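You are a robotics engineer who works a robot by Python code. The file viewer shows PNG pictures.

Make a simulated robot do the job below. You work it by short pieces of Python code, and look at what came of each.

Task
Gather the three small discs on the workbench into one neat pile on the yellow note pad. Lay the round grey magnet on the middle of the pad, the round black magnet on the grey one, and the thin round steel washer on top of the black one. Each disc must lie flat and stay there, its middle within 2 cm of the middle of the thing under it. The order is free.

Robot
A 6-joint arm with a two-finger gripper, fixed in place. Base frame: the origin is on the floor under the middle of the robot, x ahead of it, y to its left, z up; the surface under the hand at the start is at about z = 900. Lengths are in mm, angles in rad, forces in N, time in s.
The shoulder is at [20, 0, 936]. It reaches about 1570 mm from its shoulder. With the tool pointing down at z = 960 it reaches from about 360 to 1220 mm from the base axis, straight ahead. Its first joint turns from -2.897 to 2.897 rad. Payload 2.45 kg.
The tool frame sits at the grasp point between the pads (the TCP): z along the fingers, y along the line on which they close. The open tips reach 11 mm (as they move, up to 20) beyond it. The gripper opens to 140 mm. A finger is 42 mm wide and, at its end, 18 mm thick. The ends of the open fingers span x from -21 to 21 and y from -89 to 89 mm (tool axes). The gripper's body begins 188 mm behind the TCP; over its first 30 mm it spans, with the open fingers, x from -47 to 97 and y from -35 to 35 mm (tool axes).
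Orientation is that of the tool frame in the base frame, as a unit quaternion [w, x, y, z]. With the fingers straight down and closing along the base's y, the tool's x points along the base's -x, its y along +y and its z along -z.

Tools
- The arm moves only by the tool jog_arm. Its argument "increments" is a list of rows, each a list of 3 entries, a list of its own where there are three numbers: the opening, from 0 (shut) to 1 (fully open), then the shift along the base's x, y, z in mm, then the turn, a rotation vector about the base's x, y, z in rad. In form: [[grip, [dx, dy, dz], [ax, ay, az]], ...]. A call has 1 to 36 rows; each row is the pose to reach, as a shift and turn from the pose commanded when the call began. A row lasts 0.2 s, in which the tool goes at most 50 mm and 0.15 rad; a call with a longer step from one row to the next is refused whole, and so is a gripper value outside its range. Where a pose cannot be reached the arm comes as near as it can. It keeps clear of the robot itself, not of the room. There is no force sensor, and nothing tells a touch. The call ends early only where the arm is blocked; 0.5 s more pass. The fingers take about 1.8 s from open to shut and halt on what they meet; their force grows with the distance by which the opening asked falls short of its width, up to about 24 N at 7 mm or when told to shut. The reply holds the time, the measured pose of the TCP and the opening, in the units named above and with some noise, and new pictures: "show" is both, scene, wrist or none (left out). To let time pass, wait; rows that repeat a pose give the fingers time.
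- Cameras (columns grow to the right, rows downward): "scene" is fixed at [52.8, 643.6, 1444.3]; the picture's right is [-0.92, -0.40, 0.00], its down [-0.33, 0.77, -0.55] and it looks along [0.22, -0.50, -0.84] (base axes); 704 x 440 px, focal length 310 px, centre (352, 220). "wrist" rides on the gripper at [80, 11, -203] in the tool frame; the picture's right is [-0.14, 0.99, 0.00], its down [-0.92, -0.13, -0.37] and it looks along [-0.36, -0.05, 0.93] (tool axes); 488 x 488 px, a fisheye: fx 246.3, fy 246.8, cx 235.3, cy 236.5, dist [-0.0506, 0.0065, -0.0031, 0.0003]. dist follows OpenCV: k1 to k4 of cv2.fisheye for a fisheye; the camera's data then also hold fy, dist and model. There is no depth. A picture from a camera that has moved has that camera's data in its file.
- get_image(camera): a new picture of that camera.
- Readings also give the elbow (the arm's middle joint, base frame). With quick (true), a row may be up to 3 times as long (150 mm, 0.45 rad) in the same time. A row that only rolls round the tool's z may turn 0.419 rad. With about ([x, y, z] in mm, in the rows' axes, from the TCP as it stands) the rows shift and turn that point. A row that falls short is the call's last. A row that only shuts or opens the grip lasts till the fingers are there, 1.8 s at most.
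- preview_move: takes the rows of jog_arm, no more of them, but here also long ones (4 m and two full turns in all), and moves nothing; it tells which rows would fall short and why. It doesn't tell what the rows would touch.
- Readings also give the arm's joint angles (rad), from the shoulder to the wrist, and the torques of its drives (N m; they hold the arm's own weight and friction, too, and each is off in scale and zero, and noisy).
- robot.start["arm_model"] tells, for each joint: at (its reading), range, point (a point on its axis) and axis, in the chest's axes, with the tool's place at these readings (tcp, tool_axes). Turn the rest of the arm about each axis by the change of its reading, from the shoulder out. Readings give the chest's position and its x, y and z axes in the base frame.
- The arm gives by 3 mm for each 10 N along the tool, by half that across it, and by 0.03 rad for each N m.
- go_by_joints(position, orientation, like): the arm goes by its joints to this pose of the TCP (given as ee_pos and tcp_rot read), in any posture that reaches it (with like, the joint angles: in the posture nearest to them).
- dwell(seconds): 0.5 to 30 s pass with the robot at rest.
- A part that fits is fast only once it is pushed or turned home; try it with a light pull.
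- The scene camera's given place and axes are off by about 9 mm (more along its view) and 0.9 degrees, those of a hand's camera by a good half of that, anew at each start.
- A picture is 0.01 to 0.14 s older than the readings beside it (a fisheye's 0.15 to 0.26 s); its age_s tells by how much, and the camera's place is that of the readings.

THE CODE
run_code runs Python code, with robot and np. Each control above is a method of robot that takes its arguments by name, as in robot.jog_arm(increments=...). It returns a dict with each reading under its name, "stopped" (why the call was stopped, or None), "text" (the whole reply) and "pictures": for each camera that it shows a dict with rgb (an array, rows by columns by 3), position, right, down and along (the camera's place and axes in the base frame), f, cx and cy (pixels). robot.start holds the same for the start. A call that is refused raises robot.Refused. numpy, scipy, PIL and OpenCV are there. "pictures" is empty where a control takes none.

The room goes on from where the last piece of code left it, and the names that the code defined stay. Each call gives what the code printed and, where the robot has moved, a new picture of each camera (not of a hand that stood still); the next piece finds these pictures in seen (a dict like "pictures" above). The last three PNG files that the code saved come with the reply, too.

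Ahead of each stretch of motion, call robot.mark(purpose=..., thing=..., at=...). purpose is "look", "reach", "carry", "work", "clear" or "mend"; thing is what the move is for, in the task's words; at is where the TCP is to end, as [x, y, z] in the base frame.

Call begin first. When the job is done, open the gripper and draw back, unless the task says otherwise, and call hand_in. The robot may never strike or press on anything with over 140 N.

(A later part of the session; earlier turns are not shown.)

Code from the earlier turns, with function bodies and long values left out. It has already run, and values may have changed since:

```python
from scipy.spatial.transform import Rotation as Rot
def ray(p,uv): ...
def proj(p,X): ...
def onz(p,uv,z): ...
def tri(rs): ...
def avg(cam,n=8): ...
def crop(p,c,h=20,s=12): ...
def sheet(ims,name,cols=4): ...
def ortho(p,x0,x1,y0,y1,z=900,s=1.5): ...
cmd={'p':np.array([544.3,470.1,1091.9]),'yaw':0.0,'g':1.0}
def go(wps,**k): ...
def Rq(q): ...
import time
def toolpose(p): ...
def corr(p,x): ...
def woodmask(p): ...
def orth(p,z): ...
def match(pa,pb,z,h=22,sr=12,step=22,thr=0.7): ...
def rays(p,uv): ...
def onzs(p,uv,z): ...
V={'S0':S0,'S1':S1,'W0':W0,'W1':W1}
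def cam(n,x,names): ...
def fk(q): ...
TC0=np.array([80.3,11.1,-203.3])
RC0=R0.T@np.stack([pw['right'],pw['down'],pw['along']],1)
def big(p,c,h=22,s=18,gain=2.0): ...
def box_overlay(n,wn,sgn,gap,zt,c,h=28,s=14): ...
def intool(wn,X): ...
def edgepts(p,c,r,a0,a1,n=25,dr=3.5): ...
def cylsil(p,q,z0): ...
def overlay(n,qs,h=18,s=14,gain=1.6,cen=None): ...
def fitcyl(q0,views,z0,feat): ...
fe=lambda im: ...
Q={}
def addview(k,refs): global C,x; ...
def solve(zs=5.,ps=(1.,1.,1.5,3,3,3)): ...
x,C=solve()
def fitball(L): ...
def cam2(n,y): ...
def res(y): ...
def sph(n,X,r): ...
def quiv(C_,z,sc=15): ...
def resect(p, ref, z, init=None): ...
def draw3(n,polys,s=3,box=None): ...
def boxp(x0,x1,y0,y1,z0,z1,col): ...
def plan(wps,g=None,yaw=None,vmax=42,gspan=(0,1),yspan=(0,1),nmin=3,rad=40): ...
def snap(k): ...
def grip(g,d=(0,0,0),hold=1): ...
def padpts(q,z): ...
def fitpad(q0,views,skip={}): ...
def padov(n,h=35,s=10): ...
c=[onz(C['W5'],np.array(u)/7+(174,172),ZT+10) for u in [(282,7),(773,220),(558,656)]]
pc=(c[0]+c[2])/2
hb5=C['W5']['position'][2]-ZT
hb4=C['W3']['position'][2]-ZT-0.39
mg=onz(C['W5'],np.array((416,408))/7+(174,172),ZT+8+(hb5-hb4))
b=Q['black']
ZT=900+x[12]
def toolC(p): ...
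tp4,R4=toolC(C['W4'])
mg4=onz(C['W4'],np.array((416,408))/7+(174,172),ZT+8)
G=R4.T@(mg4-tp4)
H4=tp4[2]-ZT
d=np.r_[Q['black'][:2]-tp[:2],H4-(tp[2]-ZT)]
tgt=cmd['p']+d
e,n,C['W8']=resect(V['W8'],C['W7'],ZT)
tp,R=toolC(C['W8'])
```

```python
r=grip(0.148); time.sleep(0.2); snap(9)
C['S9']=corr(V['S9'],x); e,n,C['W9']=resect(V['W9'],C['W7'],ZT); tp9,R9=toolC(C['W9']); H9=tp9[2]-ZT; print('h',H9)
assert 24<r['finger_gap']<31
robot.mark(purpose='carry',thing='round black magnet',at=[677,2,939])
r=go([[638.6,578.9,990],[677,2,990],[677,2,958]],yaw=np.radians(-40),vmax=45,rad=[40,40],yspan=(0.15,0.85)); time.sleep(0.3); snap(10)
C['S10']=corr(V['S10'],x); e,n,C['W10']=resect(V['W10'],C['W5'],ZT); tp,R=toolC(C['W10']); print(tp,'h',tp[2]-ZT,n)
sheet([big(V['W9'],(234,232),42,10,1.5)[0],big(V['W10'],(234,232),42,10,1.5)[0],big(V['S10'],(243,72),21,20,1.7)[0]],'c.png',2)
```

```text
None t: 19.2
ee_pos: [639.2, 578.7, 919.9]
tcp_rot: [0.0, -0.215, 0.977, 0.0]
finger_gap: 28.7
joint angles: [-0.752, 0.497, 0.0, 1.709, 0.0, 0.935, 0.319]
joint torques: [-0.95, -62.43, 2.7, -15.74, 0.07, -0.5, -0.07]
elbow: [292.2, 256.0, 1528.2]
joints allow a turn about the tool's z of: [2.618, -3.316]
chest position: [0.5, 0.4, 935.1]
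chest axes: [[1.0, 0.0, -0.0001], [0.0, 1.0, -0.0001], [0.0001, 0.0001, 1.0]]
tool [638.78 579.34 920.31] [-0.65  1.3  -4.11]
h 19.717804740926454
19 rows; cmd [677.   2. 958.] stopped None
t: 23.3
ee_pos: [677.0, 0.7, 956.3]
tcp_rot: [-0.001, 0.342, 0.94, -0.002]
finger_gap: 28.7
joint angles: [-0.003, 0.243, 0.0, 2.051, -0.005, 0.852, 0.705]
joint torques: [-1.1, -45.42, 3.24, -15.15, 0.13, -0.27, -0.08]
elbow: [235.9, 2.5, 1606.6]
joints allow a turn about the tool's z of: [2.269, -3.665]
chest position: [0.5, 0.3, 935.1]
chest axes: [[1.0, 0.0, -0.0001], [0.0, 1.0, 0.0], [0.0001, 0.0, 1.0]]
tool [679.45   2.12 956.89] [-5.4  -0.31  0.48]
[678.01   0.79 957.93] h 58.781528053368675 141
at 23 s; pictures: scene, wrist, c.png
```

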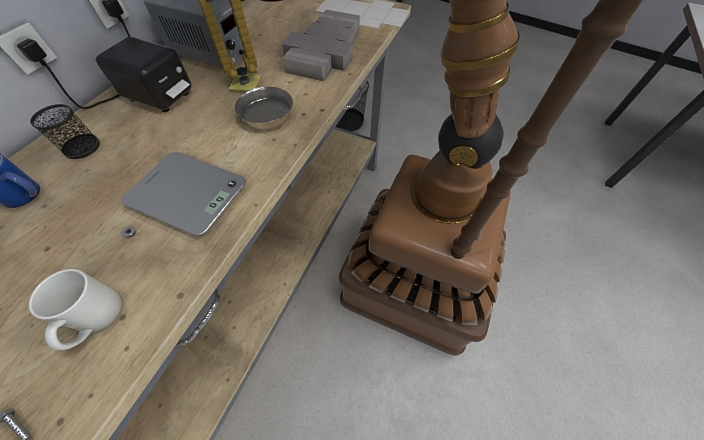

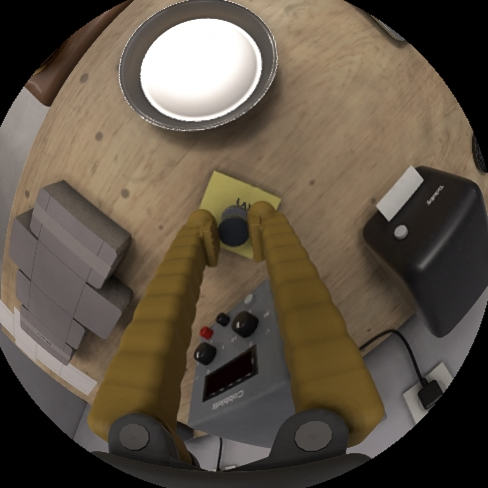

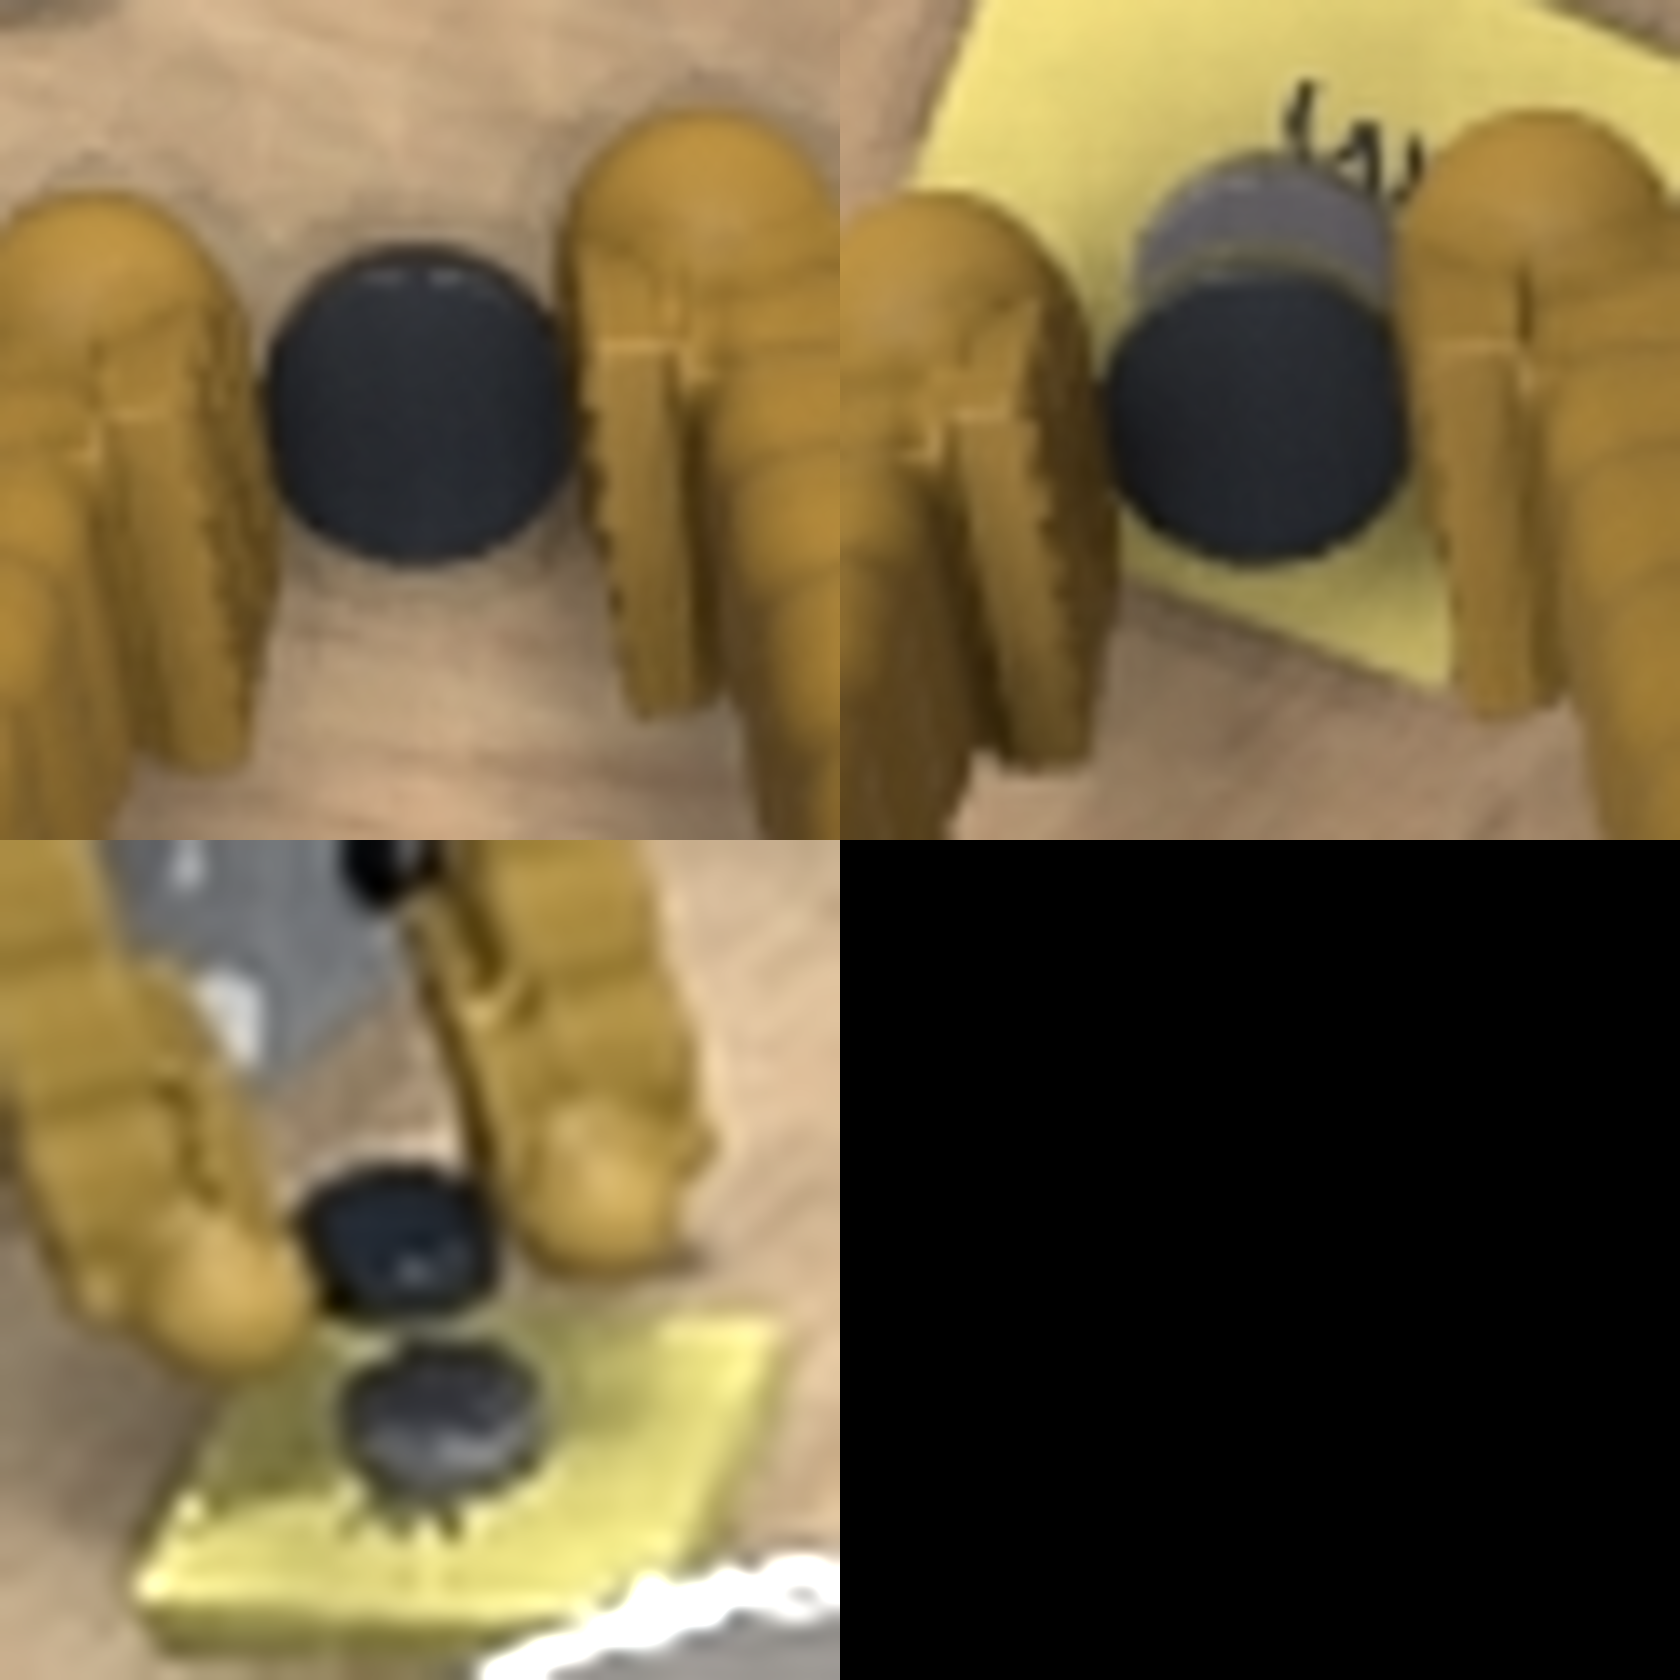

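```python
tp6,R6=toolC(C['W6']); gc=tp6+R6@G; print('grey centre',gc)
tp,R=toolC(C['W10']); zb=tp[2]-H9
qb,e=fitcyl([639.6,579,14.2,8],['W8','W7','W1','S1'],ZT,fe); print(qb,e)
Gb=R9.T@(onz(C['W9'],np.array((420,410))/10+(192,190),ZT+7.5)-tp9); bc=tp+R@Gb; print(Gb,'black centre',bc)
qg=np.array([gc[0],gc[1],14.66,8.2]); qk=np.array([bc[0],bc[1],14.2,8])
sheet([overlay('W10',[(qg,ZT+10),(qk,zb)],28,15),overlay('S10',[(qg,ZT+10),(qk,zb)],20,21)],'c.png',2)
```

```text
grey centre [676.97   2.7  917.94]
[639.63 578.88  14.33   8.21] 0.2386080938903787
[ 0.49  0.53 12.22] black centre [677.91   1.45 945.71]
at 23 s; pictures: c.png
```

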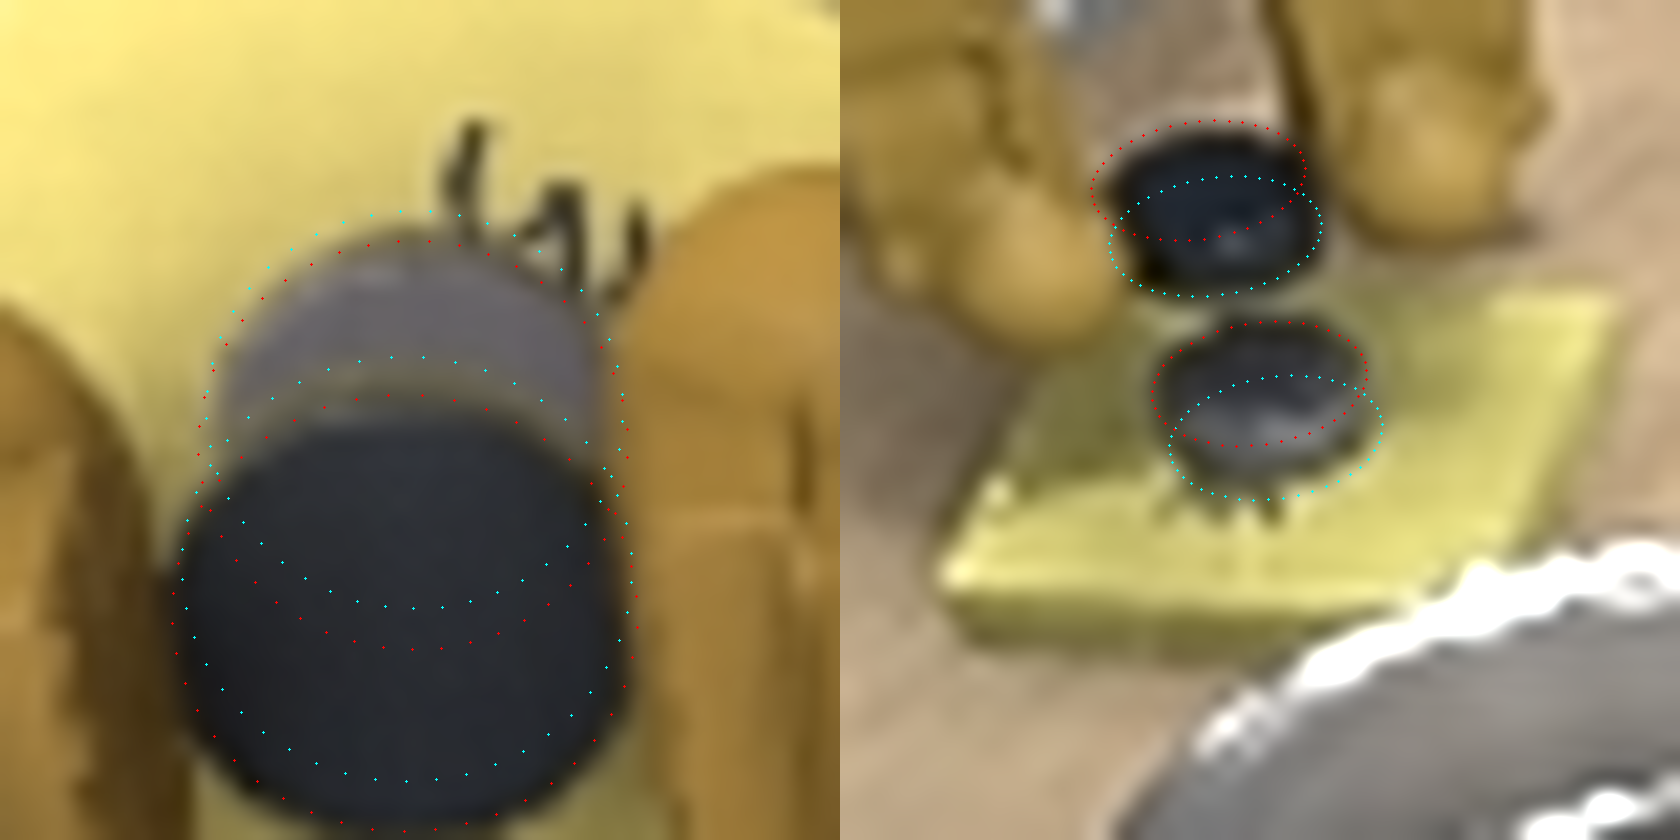

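```python
tgt=np.array([cmd['p'][0]-0.6,cmd['p'][1]+0.8,937.8])
robot.mark(purpose='carry',thing='round black magnet',at=[float(t) for t in tgt])
r=go([tgt],vmax=9); time.sleep(0.3); snap(11)
C['S11']=corr(V['S11'],x); e,n,C['W11']=resect(V['W11'],C['W5'],ZT); tp11,R11=toolC(C['W11']); print(tp11,'h',tp11[2]-ZT,n,'black',tp11+R11@Gb)
sheet([big(V['W11'],(234,232),42,10,1.5)[0],big(V['S11'],(243,76),21,20,1.7)[0]],'c.png',2)
```

```text
5 rows; cmd [676.4   2.8 937.8] stopped None
t: 24.4
ee_pos: [677.4, 2.2, 938.9]
tcp_rot: [0.0, 0.342, 0.94, -0.002]
finger_gap: 28.7
joint angles: [-0.005, 0.258, 0.0, 2.068, -0.005, 0.817, 0.707]
joint torques: [0.2, -40.63, 2.98, -13.24, -0.05, -1.03, 0.01]
elbow: [245.7, 0.4, 1600.7]
joints allow a turn about the tool's z of: [2.269, -3.665]
chest position: [0.4, 0.3, 935.1]
chest axes: [[1.0, 0.0, 0.0], [0.0, 1.0, 0.0], [0.0, 0.0, 1.0]]
tool [676.36   2.66 938.99] [-6.02 -0.16  0.86]
[677.38   2.25 937.79] h 38.63314940261921 135 black [677.29   2.92 925.57]
at 24 s; pictures: scene, wrist, c.png
```

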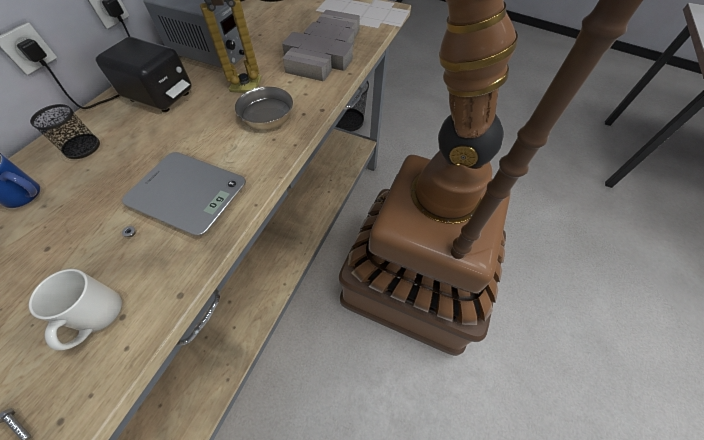

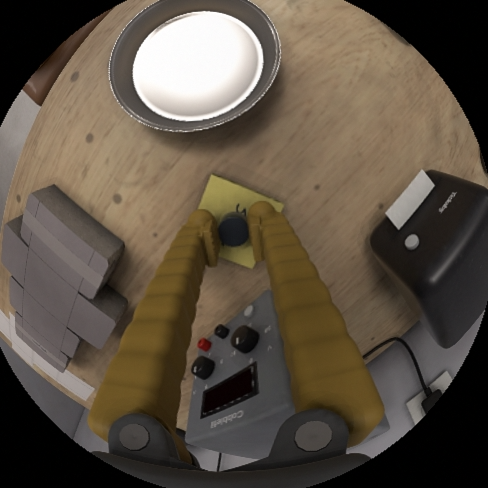

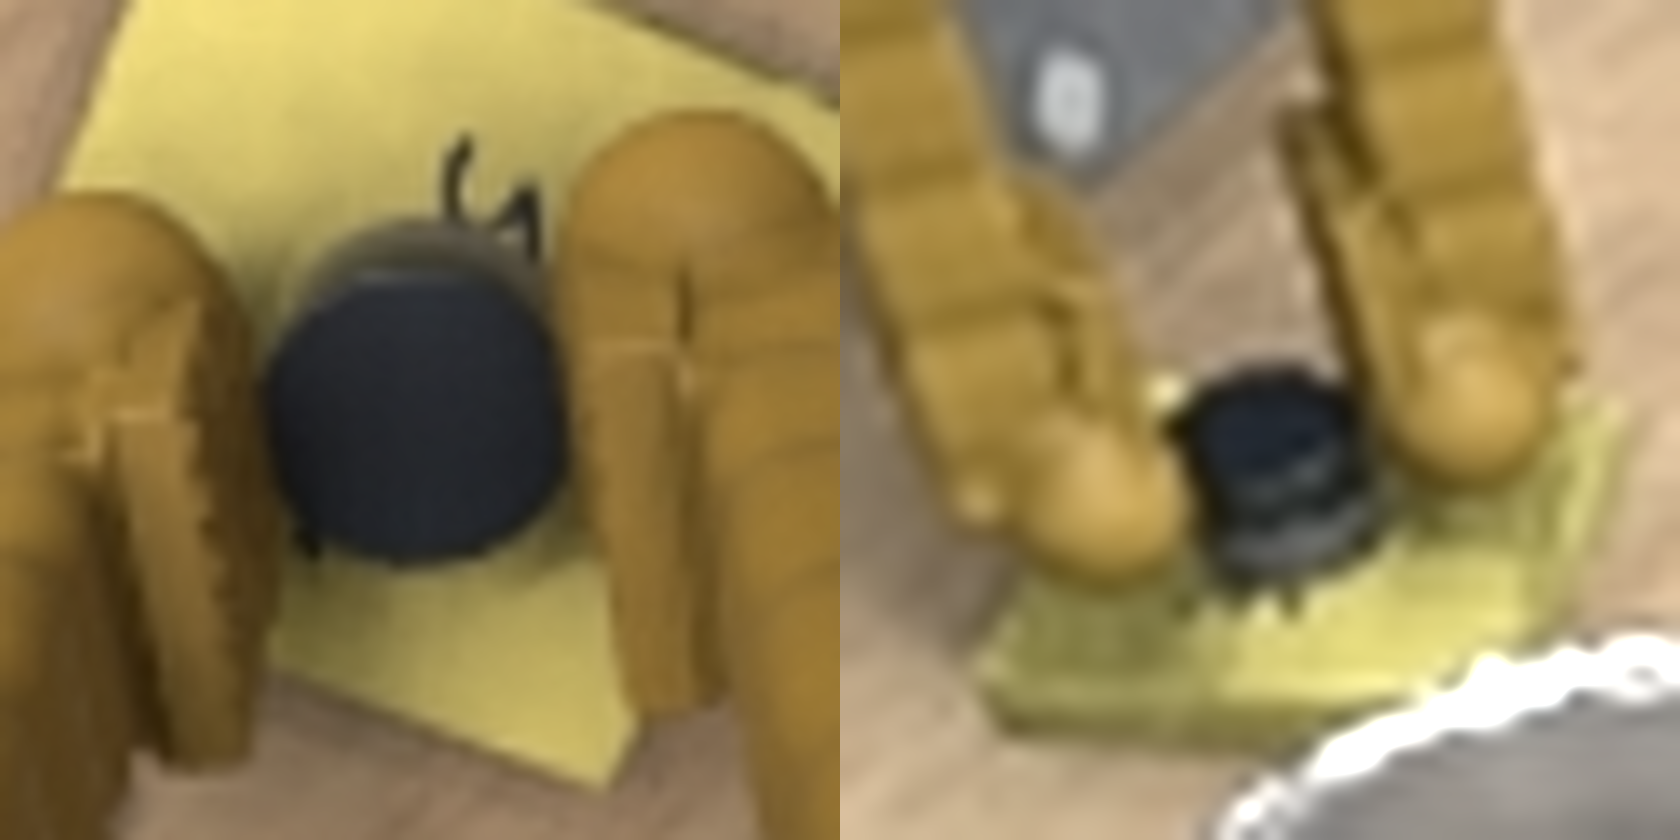

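```python
print(tri([ray(C['W0'],(275.6,221.5)),ray(C['W1'],(353+385/14,35+(1065-720)/14)),ray(C['W7'],(174+167/7,162+66/7))]))
qw=np.array([599,530.5,12.3,8.])
q2,e=fitcyl(qw,['W0','W7','W8','S1','W1'],ZT,fe); print(q2,e)
sheet([overlay(n,[(qw,ZT)],18,14,1.4) for n in ['W0','W1','W7','W8','S1','S7']],'c.png',3)
sb=boxp(450,668,310,484,ZT,ZT+17,'red')
sheet([draw3('W8',sb,4,(0,0,220,250)),draw3('S1',sb,6,(110,140,255,250))],'d.png',2)
```

```text
(array([599.45, 530.17, 908.44]), [np.float64(0.43438935555607056), np.float64(0.21593165252209212), np.float64(0.6111536354808528)])
[599.93 529.85  11.4   10.96] 0.7579437816516795
at 24 s; pictures: c.png, d.png
```

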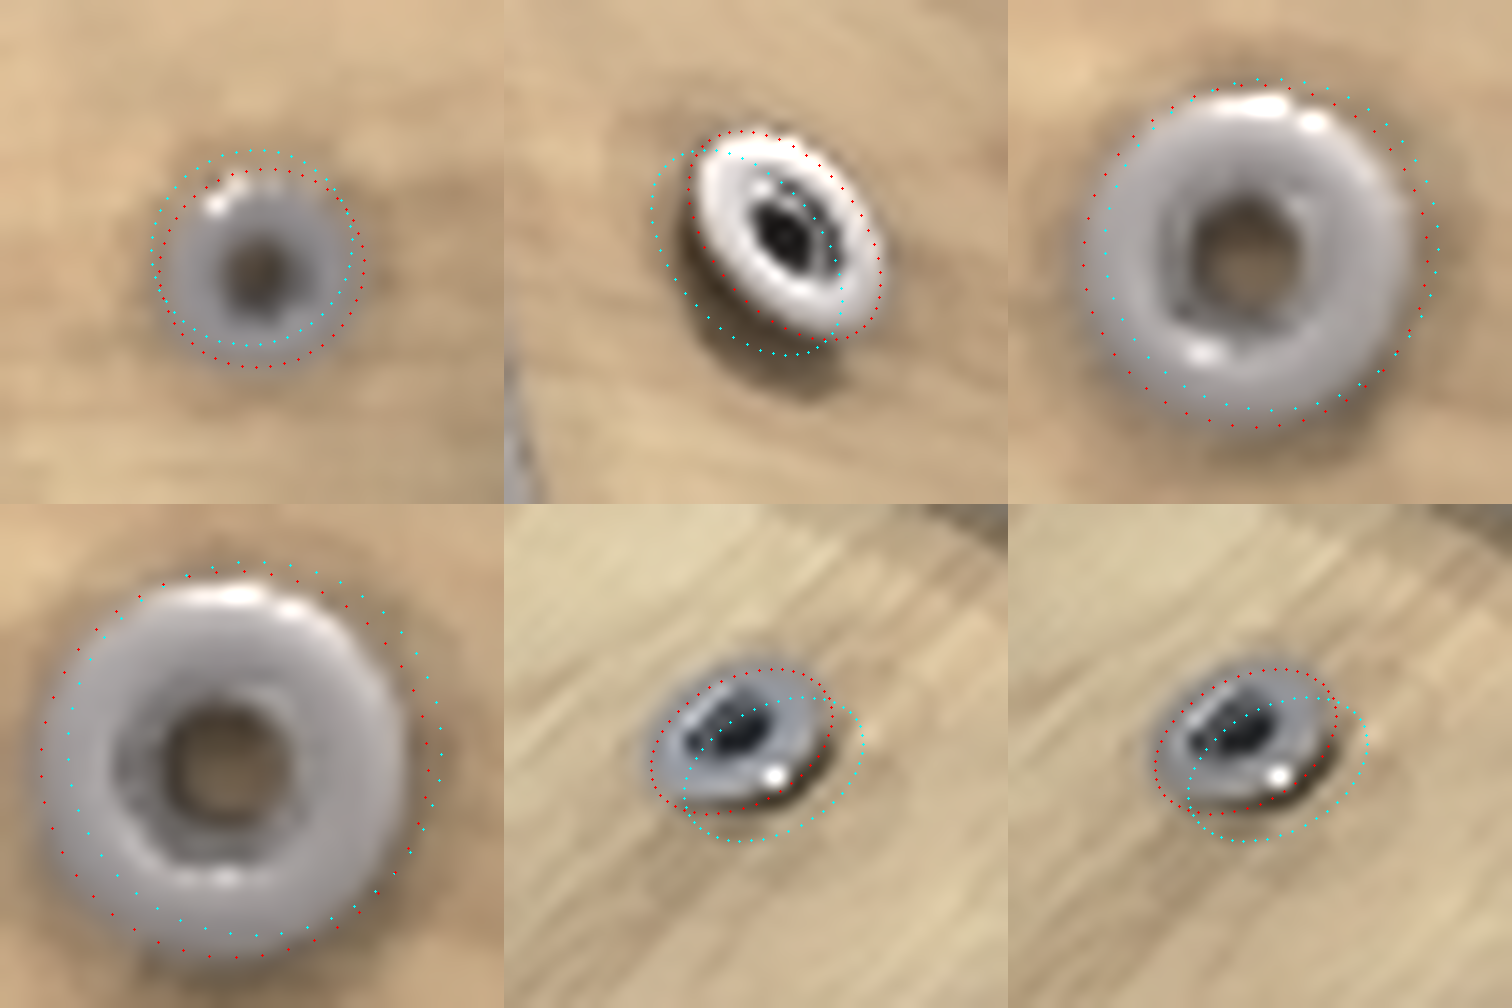

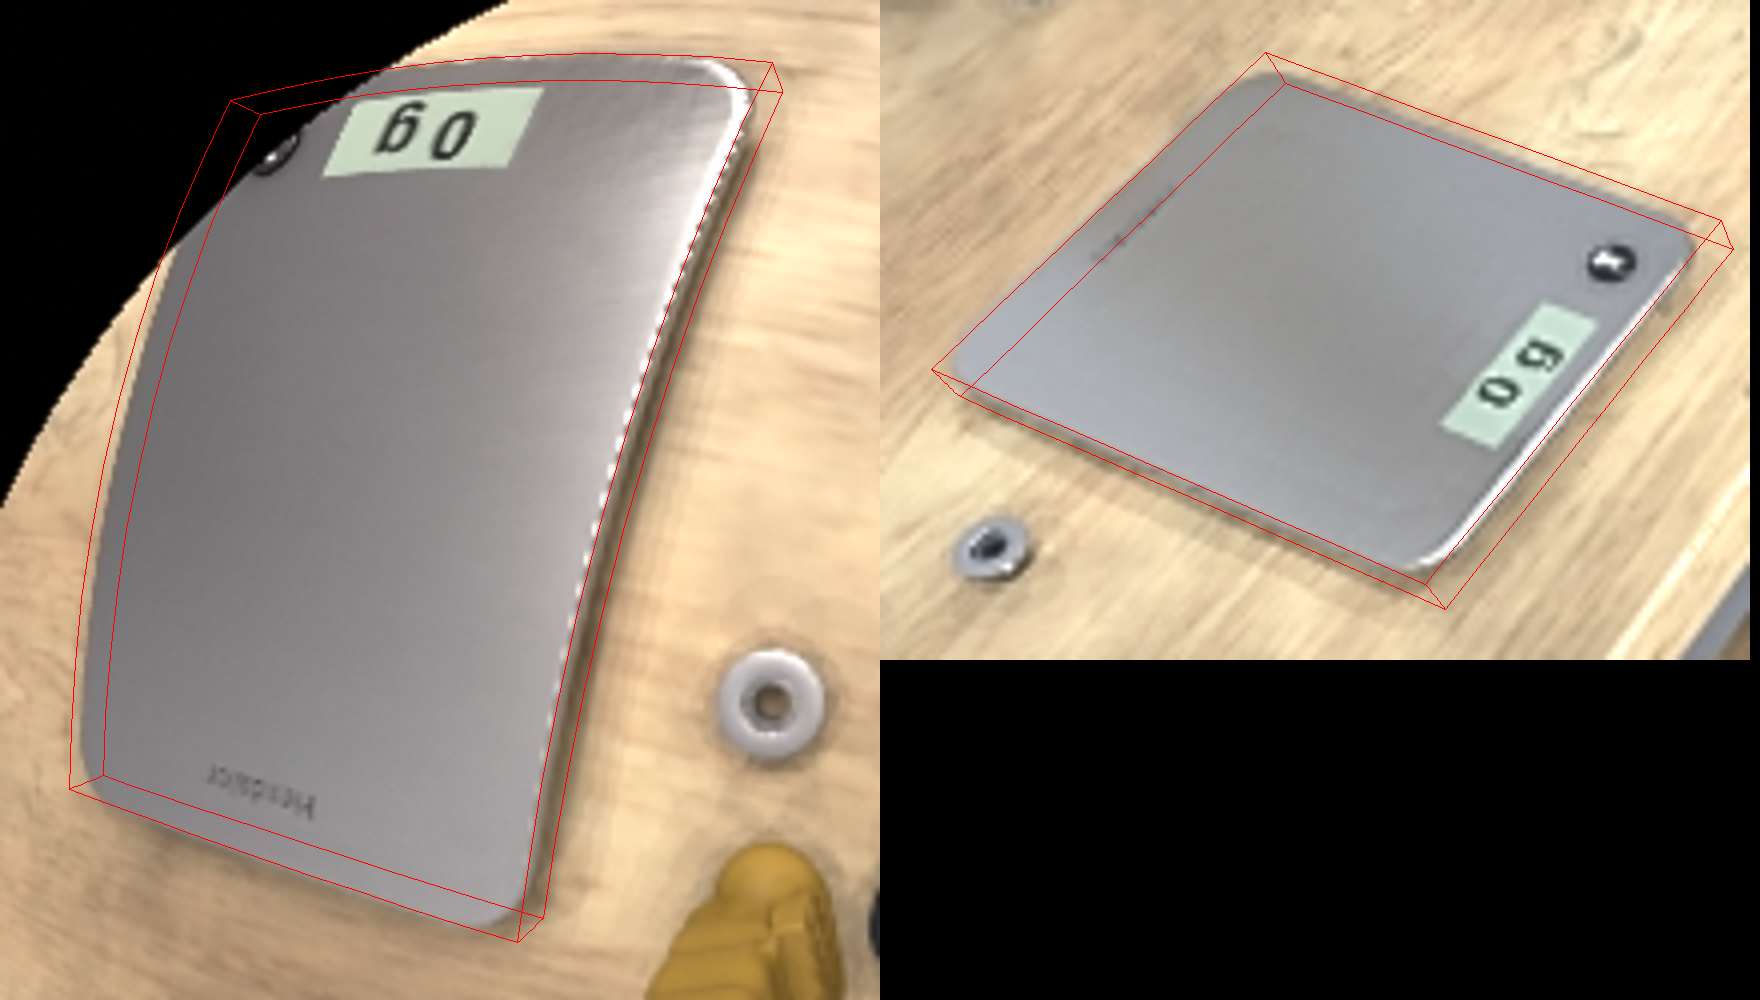

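```python
robot.mark(purpose='clear',thing='round black magnet',at=[676.4,2.8,975])
r=grip(0.30)
robot.mark(purpose='reach',thing='thin round steel washer',at=[599.6,530.1,920.5])
r=go([[676.4,2.8,994],[599.6,530.1,990],[599.6,530.1,950]],yaw=np.radians(-85),vmax=47,rad=[34,40],yspan=(0.15,0.85)); time.sleep(0.3); snap(12)
C['S12']=corr(V['S12'],x); e,n,C['W12']=resect(V['W12'],C['W7'],ZT); tp,R=toolC(C['W12']); print(tp,'h',tp[2]-ZT,n)
sheet([big(V['W12'],(234,222),42,10,1.5)[0],big(V['S12'],(120,222),42,10,1.7)[0],big(V['S12'],(243,80),21,20,1.5)[0]],'c.png',2)
```

```text
None t: 25.2
ee_pos: [676.7, 2.9, 937.1]
tcp_rot: [0.0, 0.342, 0.94, -0.002]
finger_gap: 41.7
joint angles: [-0.005, 0.258, 0.0, 2.07, -0.003, 0.815, 0.705]
joint torques: [-0.31, -45.47, 3.55, -14.13, 0.11, -0.44, -0.04]
elbow: [244.0, 0.8, 1599.0]
joints allow a turn about the tool's z of: [2.269, -3.665]
chest position: [0.5, 0.3, 935.1]
chest axes: [[1.0, 0.0, -0.0001], [0.0, 1.0, 0.0], [0.0001, 0.0, 1.0]]
17 rows; cmd [599.6 530.1 950. ] stopped None
t: 28.9
ee_pos: [600.6, 529.4, 948.3]
tcp_rot: [0.001, 0.675, 0.737, 0.0]
finger_gap: 41.7
joint angles: [-0.74, 0.403, 0.0, 1.815, -0.002, 0.927, 2.225]
joint torques: [-0.53, -57.96, 3.06, -16.33, 0.09, -0.46, -0.1]
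elbow: [255.8, 215.6, 1566.6]
joints allow a turn about the tool's z of: [0.698, -5.236]
chest position: [0.5, 0.4, 935.1]
chest axes: [[1.0, 0.0, -0.0001], [0.0, 1.0, -0.0001], [0.0001, 0.0001, 1.0]]
tool [601.16 528.78 949.95] [-1.15 -1.71 -0.8 ]
[599.91 528.68 947.84] h 48.68366125865782 115
at 29 s; pictures: scene, wrist, c.png
```

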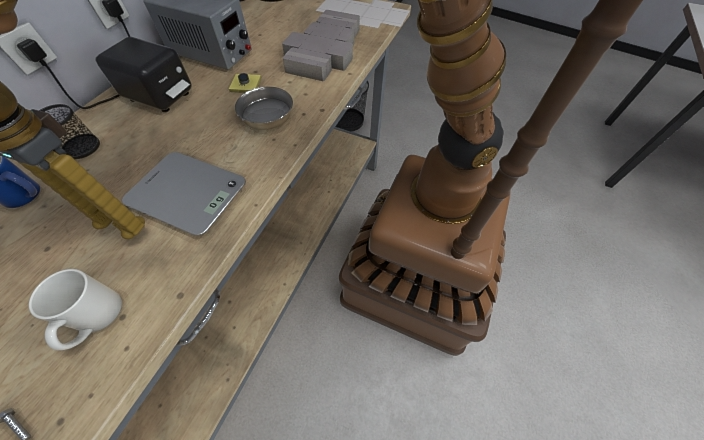

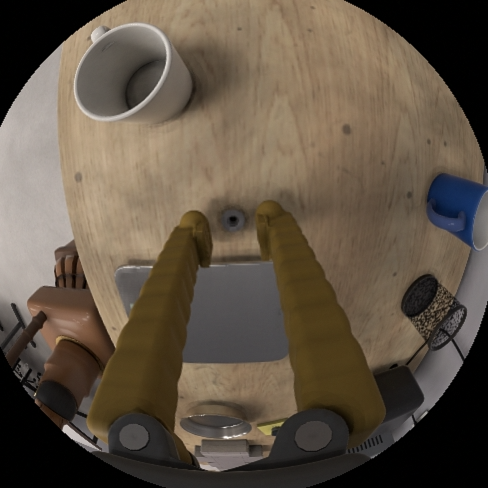

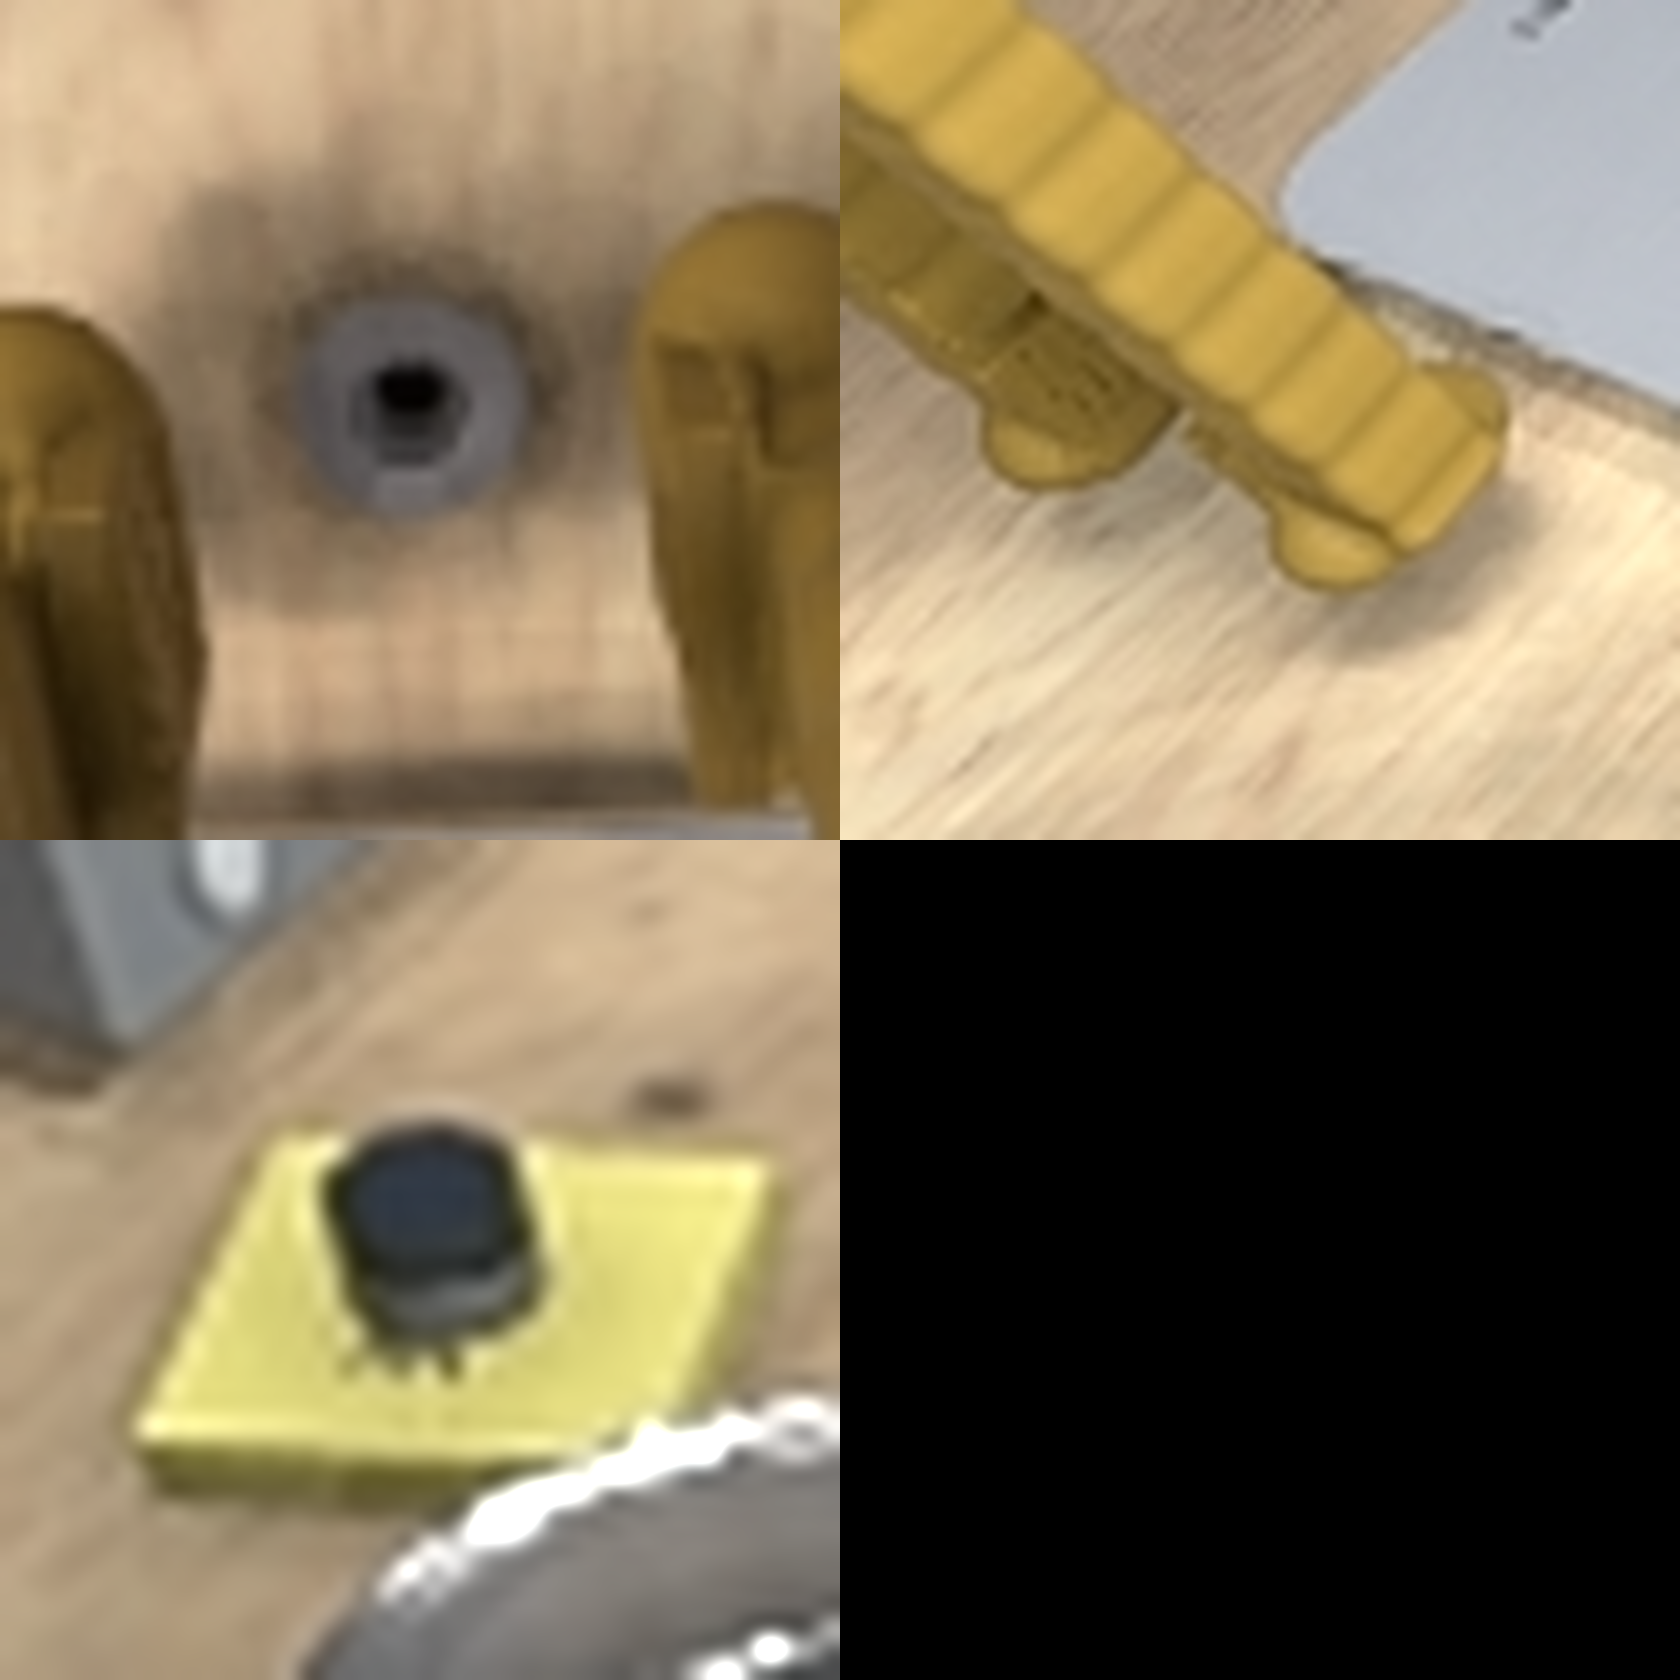

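```python
wc=onz(C['W12'],np.array((412,409))/10+(192,180),ZT+8); print(wc,tri([ray(C['W12'],np.array((412,409))/10+(192,180)),ray(C['W1'],(353+385/14,35+(1065-720)/14)),ray(C['W7'],(174+167/7,162+66/7))]))
d=wc-tp; print(d); assert np.abs(d[:2]).max()<5
tgt=np.array([cmd['p'][0]+d[0],cmd['p'][1]+0.7*d[1],920.9])
robot.mark(purpose='reach',thing='thin round steel washer',at=[float(t) for t in tgt])
r=go([tgt],vmax=13); time.sleep(0.3); snap(13)
C['S13']=corr(V['S13'],x); e,n,C['W13']=resect(V['W13'],C['W7'],ZT); tp,R=toolC(C['W13']); print(tp,'h',tp[2]-ZT,'washer in tool',R.T@(wc-tp))
sheet([big(V['W13'],(234,232),60,7,1.5)[0],big(V['S13'],(125,228),42,10,1.7)[0]],'c.png',2)
```

```text
[599.36 529.47 907.15] (array([599.59, 530.11, 908.89]), [np.float64(0.18762630430286653), np.float64(0.28674325402575657), np.float64(0.45793193892174505)])
[ -0.55   0.8  -40.68]
5 rows; cmd [599.05 530.66 920.9 ] stopped None
t: 30.1
ee_pos: [599.3, 531.5, 919.5]
tcp_rot: [0.001, 0.676, 0.737, 0.0]
finger_gap: 41.7
joint angles: [-0.742, 0.424, 0.0, 1.84, -0.002, 0.878, 2.227]
joint torques: [-1.36, -58.31, 3.24, -15.53, 0.3, -0.38, -0.09]
elbow: [265.9, 223.2, 1555.3]
joints allow a turn about the tool's z of: [0.698, -5.236]
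chest position: [0.5, 0.4, 935.1]
chest axes: [[1.0, 0.0, -0.0001], [0.0, 1.0, -0.0001], [0.0001, 0.0001, 1.0]]
tool [600.8  529.56 921.09] [ 0.82 -0.96 -0.22]
[598.83 529.56 921.05] h 21.895281006326854 washer in tool [-0.09  0.54 13.89]
at 30 s; pictures: scene, wrist, c.png
```

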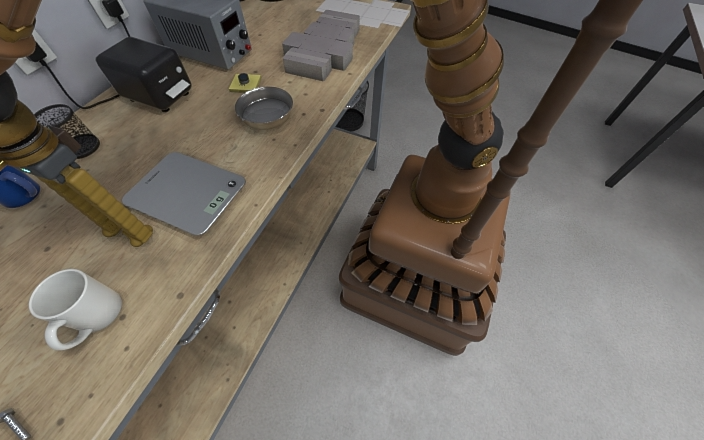

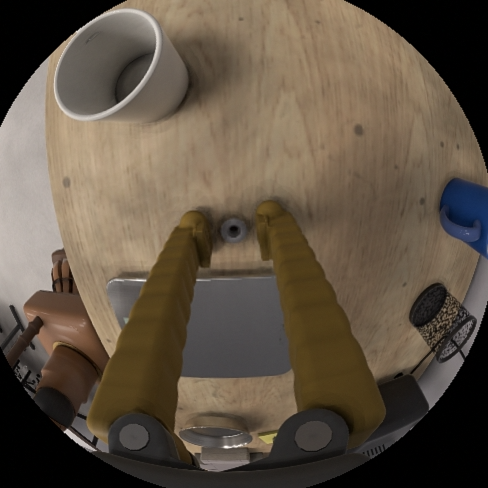

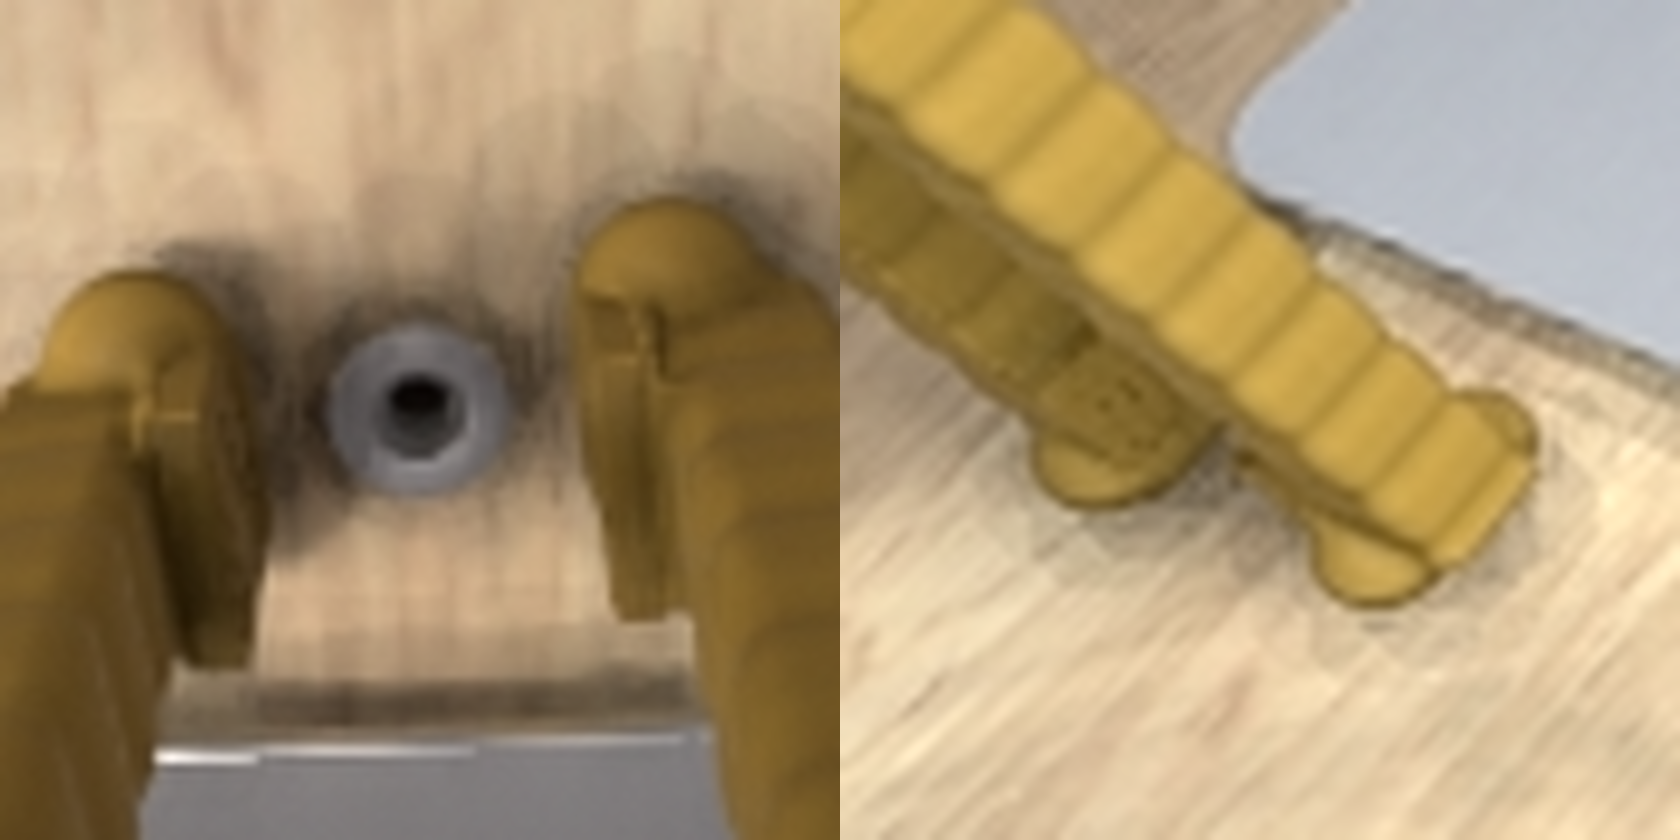

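```python
r=grip(0.115,(0,0,-0.4)); time.sleep(0.2); snap(14)
C['S14']=corr(V['S14'],x); e,n,C['W14']=resect(V['W14'],C['W7'],ZT); tp14,R14=toolC(C['W14']); H14=tp14[2]-ZT; print('h',H14)
assert 20<r['finger_gap']<27
robot.mark(purpose='carry',thing='thin round steel washer',at=[677,2.5,947])
r=go([[599.05,530.66,992],[676.4,2.5,998],[676.4,2.5,967]],yaw=np.radians(-40),vmax=45,rad=[36,40],yspan=(0.18,0.85)); time.sleep(0.3); snap(15)
C['S15']=corr(V['S15'],x); e,n,C['W15']=resect(V['W15'],C['W5'],ZT); tp,R=toolC(C['W15']); print(tp,'h',tp[2]-ZT,n)
sheet([big(V['W14'],(234,232),42,10,1.5)[0],big(V['W15'],(234,232),42,10,1.5)[0],big(V['S15'],(243,72),21,20,1.5)[0]],'c.png',2)
```

```text
None t: 32.2
ee_pos: [599.0, 530.8, 919.8]
tcp_rot: [0.0, 0.675, 0.737, 0.001]
finger_gap: 24.1
joint angles: [-0.742, 0.424, 0.0, 1.84, 0.0, 0.878, 2.225]
joint torques: [-1.09, -57.4, 3.05, -15.19, 0.31, -0.47, -0.06]
elbow: [264.7, 222.5, 1552.2]
joints allow a turn about the tool's z of: [0.698, -5.236]
chest position: [0.5, 0.4, 935.1]
chest axes: [[1.0, 0.0, -0.0001], [0.0, 1.0, -0.0001], [0.0001, 0.0001, 1.0]]
tool [598.28 530.16 921.3 ] [-1.31  2.69 -0.64]
h 19.573137427936558
18 rows; cmd [676.4   2.5 967. ] stopped None
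t: 36.1
ee_pos: [678.4, 3.3, 967.1]
tcp_rot: [-0.001, 0.342, 0.94, -0.002]
finger_gap: 24.1
joint angles: [-0.007, 0.232, 0.0, 2.044, -0.005, 0.869, 0.707]
joint torques: [-1.05, -43.73, 2.54, -15.62, 0.15, -0.33, -0.06]
elbow: [227.3, 1.1, 1604.7]
joints allow a turn about the tool's z of: [2.269, -3.665]
chest position: [0.5, 0.3, 935.1]
chest axes: [[1.0, 0.0, -0.0001], [0.0, 1.0, 0.0], [0.0001, 0.0, 1.0]]
tool [676.73   4.12 966.55] [-4.6  -1.31  0.72]
[677.6    3.06 967.15] h 68.00031503445359 142
at 36 s; pictures: scene, wrist, c.png
```

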